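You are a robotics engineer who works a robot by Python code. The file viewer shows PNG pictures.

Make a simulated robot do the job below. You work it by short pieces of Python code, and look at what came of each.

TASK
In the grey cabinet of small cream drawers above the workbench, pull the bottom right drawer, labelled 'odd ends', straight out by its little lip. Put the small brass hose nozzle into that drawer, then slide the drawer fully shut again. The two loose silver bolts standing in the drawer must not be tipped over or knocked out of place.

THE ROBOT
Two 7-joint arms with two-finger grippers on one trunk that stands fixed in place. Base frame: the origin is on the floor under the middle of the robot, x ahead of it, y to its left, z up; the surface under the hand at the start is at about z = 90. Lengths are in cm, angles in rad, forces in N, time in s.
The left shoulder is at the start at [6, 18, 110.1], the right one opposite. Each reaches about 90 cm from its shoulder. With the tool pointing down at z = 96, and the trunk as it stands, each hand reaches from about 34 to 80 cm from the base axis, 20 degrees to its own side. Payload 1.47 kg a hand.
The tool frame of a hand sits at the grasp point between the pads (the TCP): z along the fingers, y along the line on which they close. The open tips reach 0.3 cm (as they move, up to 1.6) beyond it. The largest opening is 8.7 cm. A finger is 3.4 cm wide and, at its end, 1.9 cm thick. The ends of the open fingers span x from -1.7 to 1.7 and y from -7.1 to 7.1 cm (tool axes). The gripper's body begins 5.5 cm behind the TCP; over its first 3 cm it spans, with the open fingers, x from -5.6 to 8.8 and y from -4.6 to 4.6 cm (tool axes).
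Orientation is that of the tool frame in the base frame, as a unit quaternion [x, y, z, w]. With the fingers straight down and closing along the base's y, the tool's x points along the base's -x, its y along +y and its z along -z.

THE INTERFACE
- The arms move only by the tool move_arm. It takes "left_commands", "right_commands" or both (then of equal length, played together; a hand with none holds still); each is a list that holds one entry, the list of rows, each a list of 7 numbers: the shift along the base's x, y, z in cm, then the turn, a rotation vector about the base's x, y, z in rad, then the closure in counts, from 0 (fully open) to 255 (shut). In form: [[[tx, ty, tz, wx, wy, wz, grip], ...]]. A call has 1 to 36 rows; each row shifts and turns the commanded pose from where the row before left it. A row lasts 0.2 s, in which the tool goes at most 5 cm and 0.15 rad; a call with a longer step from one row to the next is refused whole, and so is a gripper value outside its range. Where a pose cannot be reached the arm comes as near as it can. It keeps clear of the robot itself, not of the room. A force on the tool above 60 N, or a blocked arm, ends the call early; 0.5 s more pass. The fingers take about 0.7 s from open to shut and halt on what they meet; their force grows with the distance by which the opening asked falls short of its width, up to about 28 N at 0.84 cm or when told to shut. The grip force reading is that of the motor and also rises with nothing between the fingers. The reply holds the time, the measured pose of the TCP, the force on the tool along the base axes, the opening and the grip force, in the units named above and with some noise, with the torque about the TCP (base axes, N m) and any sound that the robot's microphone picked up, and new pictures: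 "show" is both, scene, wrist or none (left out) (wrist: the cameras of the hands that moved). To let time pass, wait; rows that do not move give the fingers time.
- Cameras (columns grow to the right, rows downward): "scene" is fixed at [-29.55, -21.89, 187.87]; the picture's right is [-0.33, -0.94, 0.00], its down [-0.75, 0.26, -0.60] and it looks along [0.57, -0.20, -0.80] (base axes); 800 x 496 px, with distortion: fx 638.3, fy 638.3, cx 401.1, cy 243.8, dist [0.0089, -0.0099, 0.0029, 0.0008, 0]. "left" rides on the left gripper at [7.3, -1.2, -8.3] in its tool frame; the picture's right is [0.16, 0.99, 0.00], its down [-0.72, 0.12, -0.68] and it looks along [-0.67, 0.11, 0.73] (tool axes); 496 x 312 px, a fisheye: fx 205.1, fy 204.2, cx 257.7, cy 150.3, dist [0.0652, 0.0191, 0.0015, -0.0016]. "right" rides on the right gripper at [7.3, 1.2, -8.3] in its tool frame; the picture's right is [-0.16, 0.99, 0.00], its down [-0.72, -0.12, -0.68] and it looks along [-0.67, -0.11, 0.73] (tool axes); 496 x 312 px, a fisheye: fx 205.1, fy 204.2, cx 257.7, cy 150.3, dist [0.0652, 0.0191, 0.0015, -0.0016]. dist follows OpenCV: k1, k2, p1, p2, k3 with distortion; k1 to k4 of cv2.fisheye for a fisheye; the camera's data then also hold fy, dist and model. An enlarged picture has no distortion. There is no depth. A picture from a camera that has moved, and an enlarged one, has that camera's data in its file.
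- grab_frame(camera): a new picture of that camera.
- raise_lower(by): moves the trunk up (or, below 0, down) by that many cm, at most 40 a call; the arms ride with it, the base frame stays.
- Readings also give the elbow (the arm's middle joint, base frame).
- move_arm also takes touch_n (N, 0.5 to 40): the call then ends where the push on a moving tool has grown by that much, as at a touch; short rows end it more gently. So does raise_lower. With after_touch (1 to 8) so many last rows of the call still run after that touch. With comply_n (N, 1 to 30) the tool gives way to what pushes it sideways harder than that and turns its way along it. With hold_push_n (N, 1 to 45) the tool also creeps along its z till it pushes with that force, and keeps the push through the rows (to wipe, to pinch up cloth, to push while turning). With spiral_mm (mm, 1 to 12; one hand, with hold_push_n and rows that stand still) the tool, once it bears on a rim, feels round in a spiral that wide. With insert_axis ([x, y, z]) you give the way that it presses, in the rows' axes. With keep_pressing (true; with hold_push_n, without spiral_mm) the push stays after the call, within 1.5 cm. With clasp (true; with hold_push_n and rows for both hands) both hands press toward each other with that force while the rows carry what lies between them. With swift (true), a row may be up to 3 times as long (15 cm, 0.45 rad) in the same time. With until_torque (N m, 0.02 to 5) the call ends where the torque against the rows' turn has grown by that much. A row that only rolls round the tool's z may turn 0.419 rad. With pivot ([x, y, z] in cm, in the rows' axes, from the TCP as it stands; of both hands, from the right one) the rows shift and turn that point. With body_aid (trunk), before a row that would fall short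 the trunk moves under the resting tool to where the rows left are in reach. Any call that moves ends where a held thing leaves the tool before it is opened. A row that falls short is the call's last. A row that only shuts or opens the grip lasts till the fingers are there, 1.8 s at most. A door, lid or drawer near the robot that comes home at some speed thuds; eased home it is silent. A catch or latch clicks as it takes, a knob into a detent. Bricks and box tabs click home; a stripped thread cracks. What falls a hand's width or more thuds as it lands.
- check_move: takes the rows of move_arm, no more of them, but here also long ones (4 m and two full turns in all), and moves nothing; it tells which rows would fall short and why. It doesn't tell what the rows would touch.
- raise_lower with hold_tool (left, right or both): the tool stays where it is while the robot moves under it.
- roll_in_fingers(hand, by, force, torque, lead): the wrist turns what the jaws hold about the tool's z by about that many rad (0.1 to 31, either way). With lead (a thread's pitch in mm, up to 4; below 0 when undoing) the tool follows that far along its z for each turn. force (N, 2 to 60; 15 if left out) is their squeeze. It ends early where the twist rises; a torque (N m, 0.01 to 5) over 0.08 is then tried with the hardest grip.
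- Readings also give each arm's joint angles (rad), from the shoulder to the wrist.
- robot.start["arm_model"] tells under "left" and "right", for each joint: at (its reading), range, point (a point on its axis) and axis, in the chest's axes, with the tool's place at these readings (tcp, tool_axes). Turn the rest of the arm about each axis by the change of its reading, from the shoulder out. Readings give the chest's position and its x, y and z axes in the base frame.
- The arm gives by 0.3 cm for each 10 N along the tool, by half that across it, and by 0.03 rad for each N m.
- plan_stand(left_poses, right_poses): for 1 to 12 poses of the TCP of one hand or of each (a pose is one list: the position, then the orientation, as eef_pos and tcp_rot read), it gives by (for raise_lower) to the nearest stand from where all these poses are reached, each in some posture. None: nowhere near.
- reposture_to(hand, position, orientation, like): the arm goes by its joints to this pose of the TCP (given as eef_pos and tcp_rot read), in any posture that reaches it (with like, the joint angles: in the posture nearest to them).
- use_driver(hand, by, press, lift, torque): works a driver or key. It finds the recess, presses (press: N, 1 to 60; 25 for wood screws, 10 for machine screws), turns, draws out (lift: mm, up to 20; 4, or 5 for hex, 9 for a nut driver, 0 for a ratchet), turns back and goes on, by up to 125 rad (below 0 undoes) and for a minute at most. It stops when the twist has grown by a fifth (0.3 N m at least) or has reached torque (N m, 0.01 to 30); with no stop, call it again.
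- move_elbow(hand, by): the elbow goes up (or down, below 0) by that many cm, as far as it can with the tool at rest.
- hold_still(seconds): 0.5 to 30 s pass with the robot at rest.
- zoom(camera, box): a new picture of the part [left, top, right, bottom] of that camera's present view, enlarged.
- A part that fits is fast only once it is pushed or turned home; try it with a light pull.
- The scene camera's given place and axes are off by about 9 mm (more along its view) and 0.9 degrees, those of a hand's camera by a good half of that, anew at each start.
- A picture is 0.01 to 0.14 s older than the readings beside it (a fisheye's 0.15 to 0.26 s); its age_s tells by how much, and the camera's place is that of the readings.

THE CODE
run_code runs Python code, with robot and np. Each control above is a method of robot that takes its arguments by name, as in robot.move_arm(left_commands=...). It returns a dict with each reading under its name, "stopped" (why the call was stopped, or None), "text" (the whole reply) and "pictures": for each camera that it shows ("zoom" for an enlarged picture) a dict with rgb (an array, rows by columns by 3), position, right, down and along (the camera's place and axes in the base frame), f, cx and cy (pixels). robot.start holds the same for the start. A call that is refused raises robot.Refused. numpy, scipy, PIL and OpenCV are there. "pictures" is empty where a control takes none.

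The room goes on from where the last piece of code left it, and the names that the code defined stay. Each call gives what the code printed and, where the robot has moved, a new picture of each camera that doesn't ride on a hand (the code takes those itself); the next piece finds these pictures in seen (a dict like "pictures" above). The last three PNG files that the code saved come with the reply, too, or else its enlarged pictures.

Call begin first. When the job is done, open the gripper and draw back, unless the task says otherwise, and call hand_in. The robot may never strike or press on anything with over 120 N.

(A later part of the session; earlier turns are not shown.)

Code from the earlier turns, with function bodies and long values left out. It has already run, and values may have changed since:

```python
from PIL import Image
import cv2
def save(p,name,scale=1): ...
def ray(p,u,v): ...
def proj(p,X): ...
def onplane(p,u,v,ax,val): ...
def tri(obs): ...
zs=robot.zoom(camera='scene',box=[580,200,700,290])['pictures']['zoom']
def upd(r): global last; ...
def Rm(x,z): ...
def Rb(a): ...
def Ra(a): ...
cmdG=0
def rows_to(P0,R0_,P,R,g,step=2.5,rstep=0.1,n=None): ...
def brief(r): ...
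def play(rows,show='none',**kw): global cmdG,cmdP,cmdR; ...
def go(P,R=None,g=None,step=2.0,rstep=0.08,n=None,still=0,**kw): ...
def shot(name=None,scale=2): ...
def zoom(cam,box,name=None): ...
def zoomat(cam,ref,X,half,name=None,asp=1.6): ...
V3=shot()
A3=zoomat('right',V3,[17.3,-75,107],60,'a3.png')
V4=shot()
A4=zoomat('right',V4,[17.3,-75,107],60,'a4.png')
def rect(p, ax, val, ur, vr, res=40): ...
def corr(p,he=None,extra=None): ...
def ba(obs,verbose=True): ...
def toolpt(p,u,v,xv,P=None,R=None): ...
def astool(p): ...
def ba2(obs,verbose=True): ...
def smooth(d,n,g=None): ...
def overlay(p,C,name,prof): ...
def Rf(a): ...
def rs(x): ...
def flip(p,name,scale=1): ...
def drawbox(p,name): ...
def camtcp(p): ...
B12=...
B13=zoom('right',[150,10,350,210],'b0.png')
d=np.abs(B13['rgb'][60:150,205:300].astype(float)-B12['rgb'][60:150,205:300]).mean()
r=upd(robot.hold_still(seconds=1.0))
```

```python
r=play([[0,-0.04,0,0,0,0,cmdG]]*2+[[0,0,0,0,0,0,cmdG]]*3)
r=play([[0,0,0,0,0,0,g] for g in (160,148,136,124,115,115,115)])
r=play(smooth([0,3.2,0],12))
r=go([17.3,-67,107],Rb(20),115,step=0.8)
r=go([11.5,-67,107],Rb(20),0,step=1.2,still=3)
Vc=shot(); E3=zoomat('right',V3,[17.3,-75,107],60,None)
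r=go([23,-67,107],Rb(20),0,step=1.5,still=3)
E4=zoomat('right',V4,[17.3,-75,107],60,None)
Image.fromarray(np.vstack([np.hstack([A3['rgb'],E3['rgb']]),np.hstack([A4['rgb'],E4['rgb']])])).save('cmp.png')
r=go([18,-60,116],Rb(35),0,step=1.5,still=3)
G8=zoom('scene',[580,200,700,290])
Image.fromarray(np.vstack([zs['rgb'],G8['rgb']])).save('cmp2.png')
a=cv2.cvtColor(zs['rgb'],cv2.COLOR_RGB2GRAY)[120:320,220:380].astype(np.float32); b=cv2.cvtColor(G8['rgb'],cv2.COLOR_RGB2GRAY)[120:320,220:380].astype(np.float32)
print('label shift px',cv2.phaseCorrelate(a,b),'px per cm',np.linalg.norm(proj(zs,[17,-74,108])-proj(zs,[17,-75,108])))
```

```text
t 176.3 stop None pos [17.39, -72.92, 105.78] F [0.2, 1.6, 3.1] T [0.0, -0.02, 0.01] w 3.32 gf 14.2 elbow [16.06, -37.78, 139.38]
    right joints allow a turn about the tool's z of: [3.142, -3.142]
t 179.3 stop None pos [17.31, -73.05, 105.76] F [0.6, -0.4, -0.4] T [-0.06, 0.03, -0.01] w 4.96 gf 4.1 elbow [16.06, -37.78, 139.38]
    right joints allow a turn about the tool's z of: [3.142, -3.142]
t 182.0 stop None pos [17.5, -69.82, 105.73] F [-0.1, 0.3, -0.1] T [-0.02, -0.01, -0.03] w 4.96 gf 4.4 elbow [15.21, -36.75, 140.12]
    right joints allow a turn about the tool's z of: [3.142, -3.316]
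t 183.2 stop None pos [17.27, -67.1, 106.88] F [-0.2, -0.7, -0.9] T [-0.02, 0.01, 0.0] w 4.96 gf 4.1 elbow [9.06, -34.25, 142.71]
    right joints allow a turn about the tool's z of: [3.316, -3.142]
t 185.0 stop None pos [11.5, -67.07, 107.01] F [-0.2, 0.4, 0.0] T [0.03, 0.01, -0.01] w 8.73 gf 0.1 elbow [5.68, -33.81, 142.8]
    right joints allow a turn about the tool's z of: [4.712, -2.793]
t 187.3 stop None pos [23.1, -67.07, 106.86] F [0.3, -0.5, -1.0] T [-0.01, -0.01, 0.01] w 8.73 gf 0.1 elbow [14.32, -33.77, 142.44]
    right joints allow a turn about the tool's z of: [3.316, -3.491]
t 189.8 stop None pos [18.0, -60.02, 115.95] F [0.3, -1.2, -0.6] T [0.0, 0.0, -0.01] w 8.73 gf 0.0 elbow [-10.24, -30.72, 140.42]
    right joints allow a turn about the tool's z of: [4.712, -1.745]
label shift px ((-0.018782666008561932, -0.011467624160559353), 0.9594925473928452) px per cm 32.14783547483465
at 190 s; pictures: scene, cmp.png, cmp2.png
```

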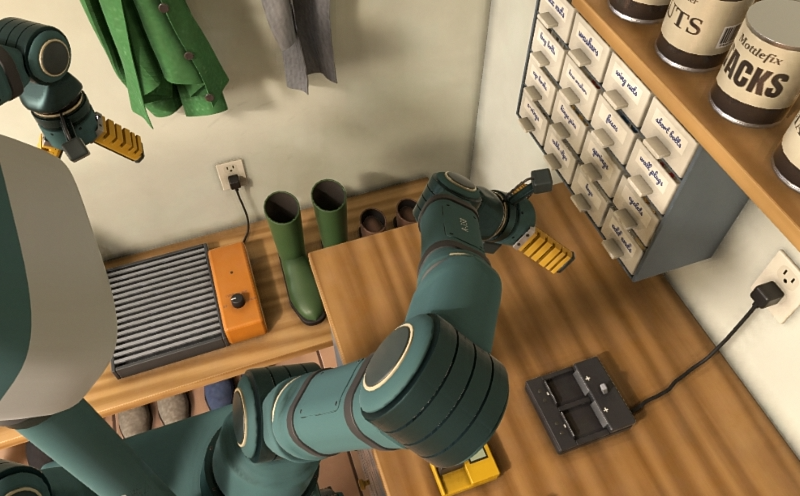

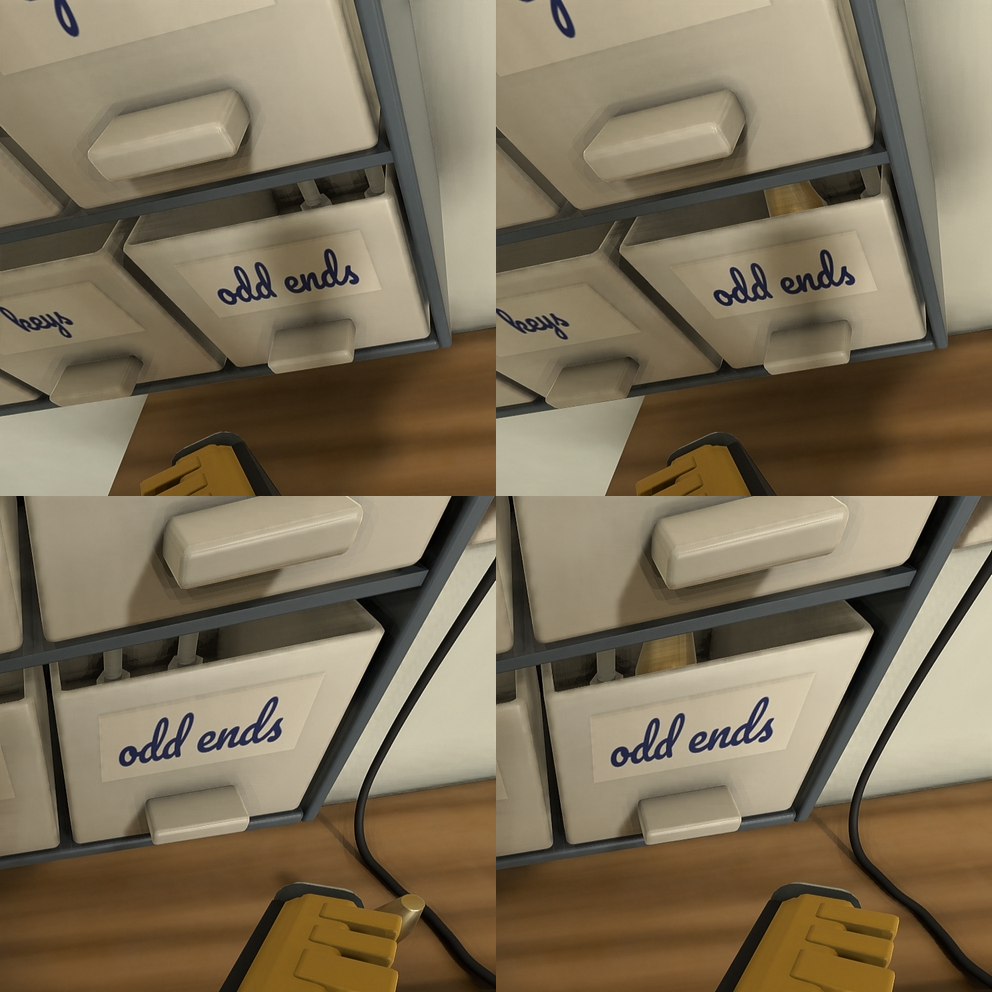

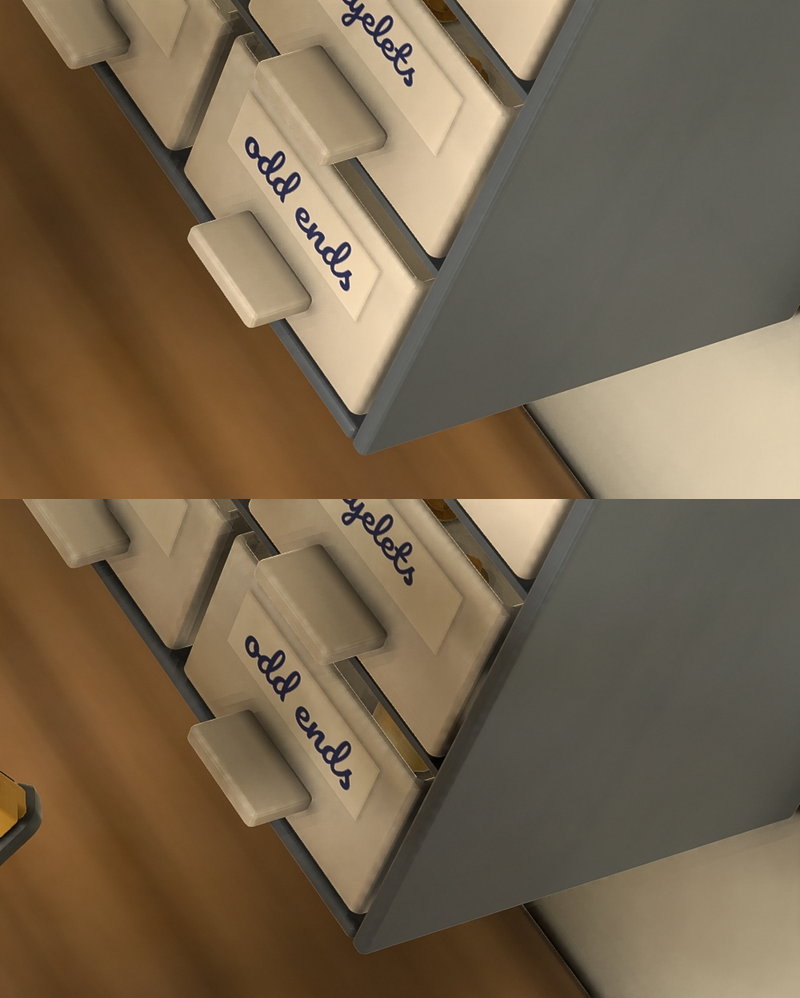

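```python
r=go([24,-54,123],Rb(65),0,step=1.5,rstep=0.06,still=3)
Vend=shot('vend.png')
```

```text
t 192.3 stop None pos [23.97, -53.85, 122.97] F [0.0, 0.4, -0.3] T [0.01, -0.01, 0.0] w 8.73 gf 0.0 elbow [-7.22, -32.84, 141.06]
    right joints allow a turn about the tool's z of: [6.109, -1.222]
at 192 s; pictures: scene, vend.png
```

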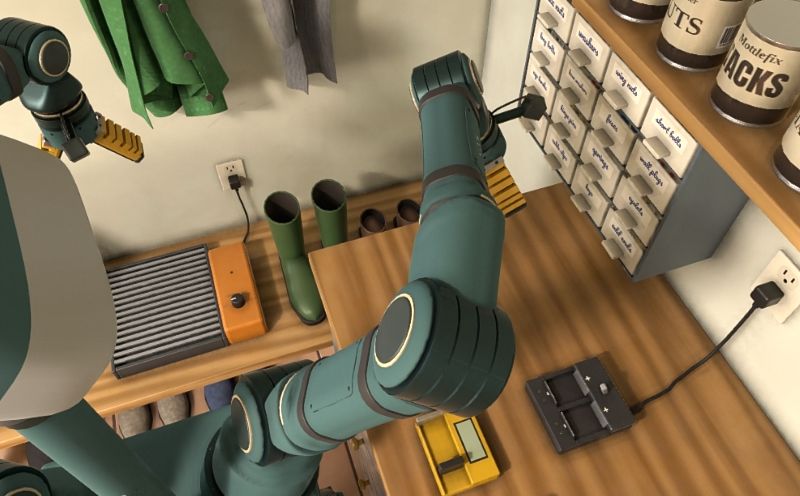

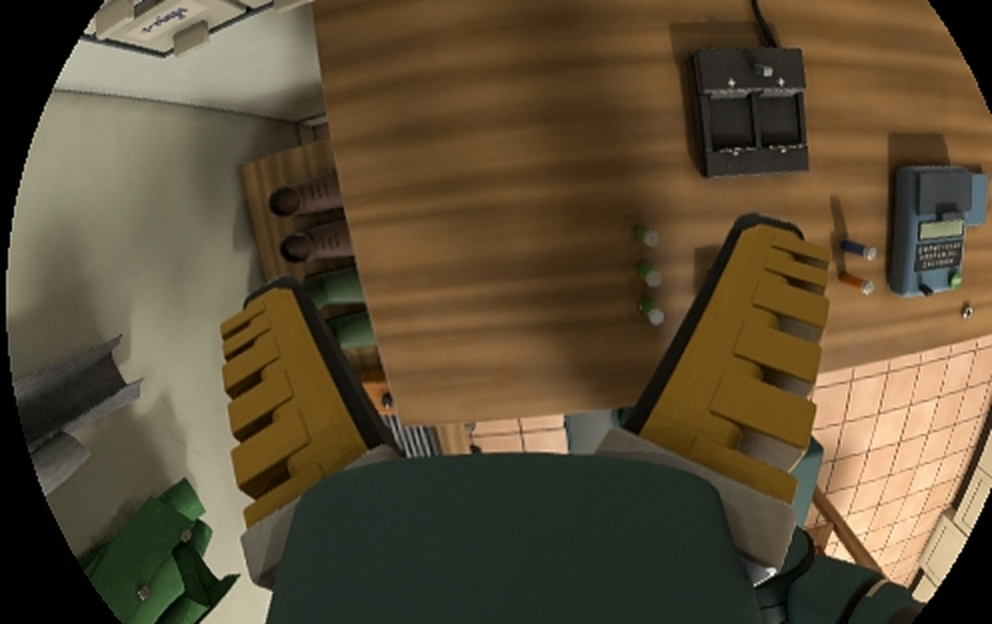

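Request:
hand_in()

```text
Handed in.
```

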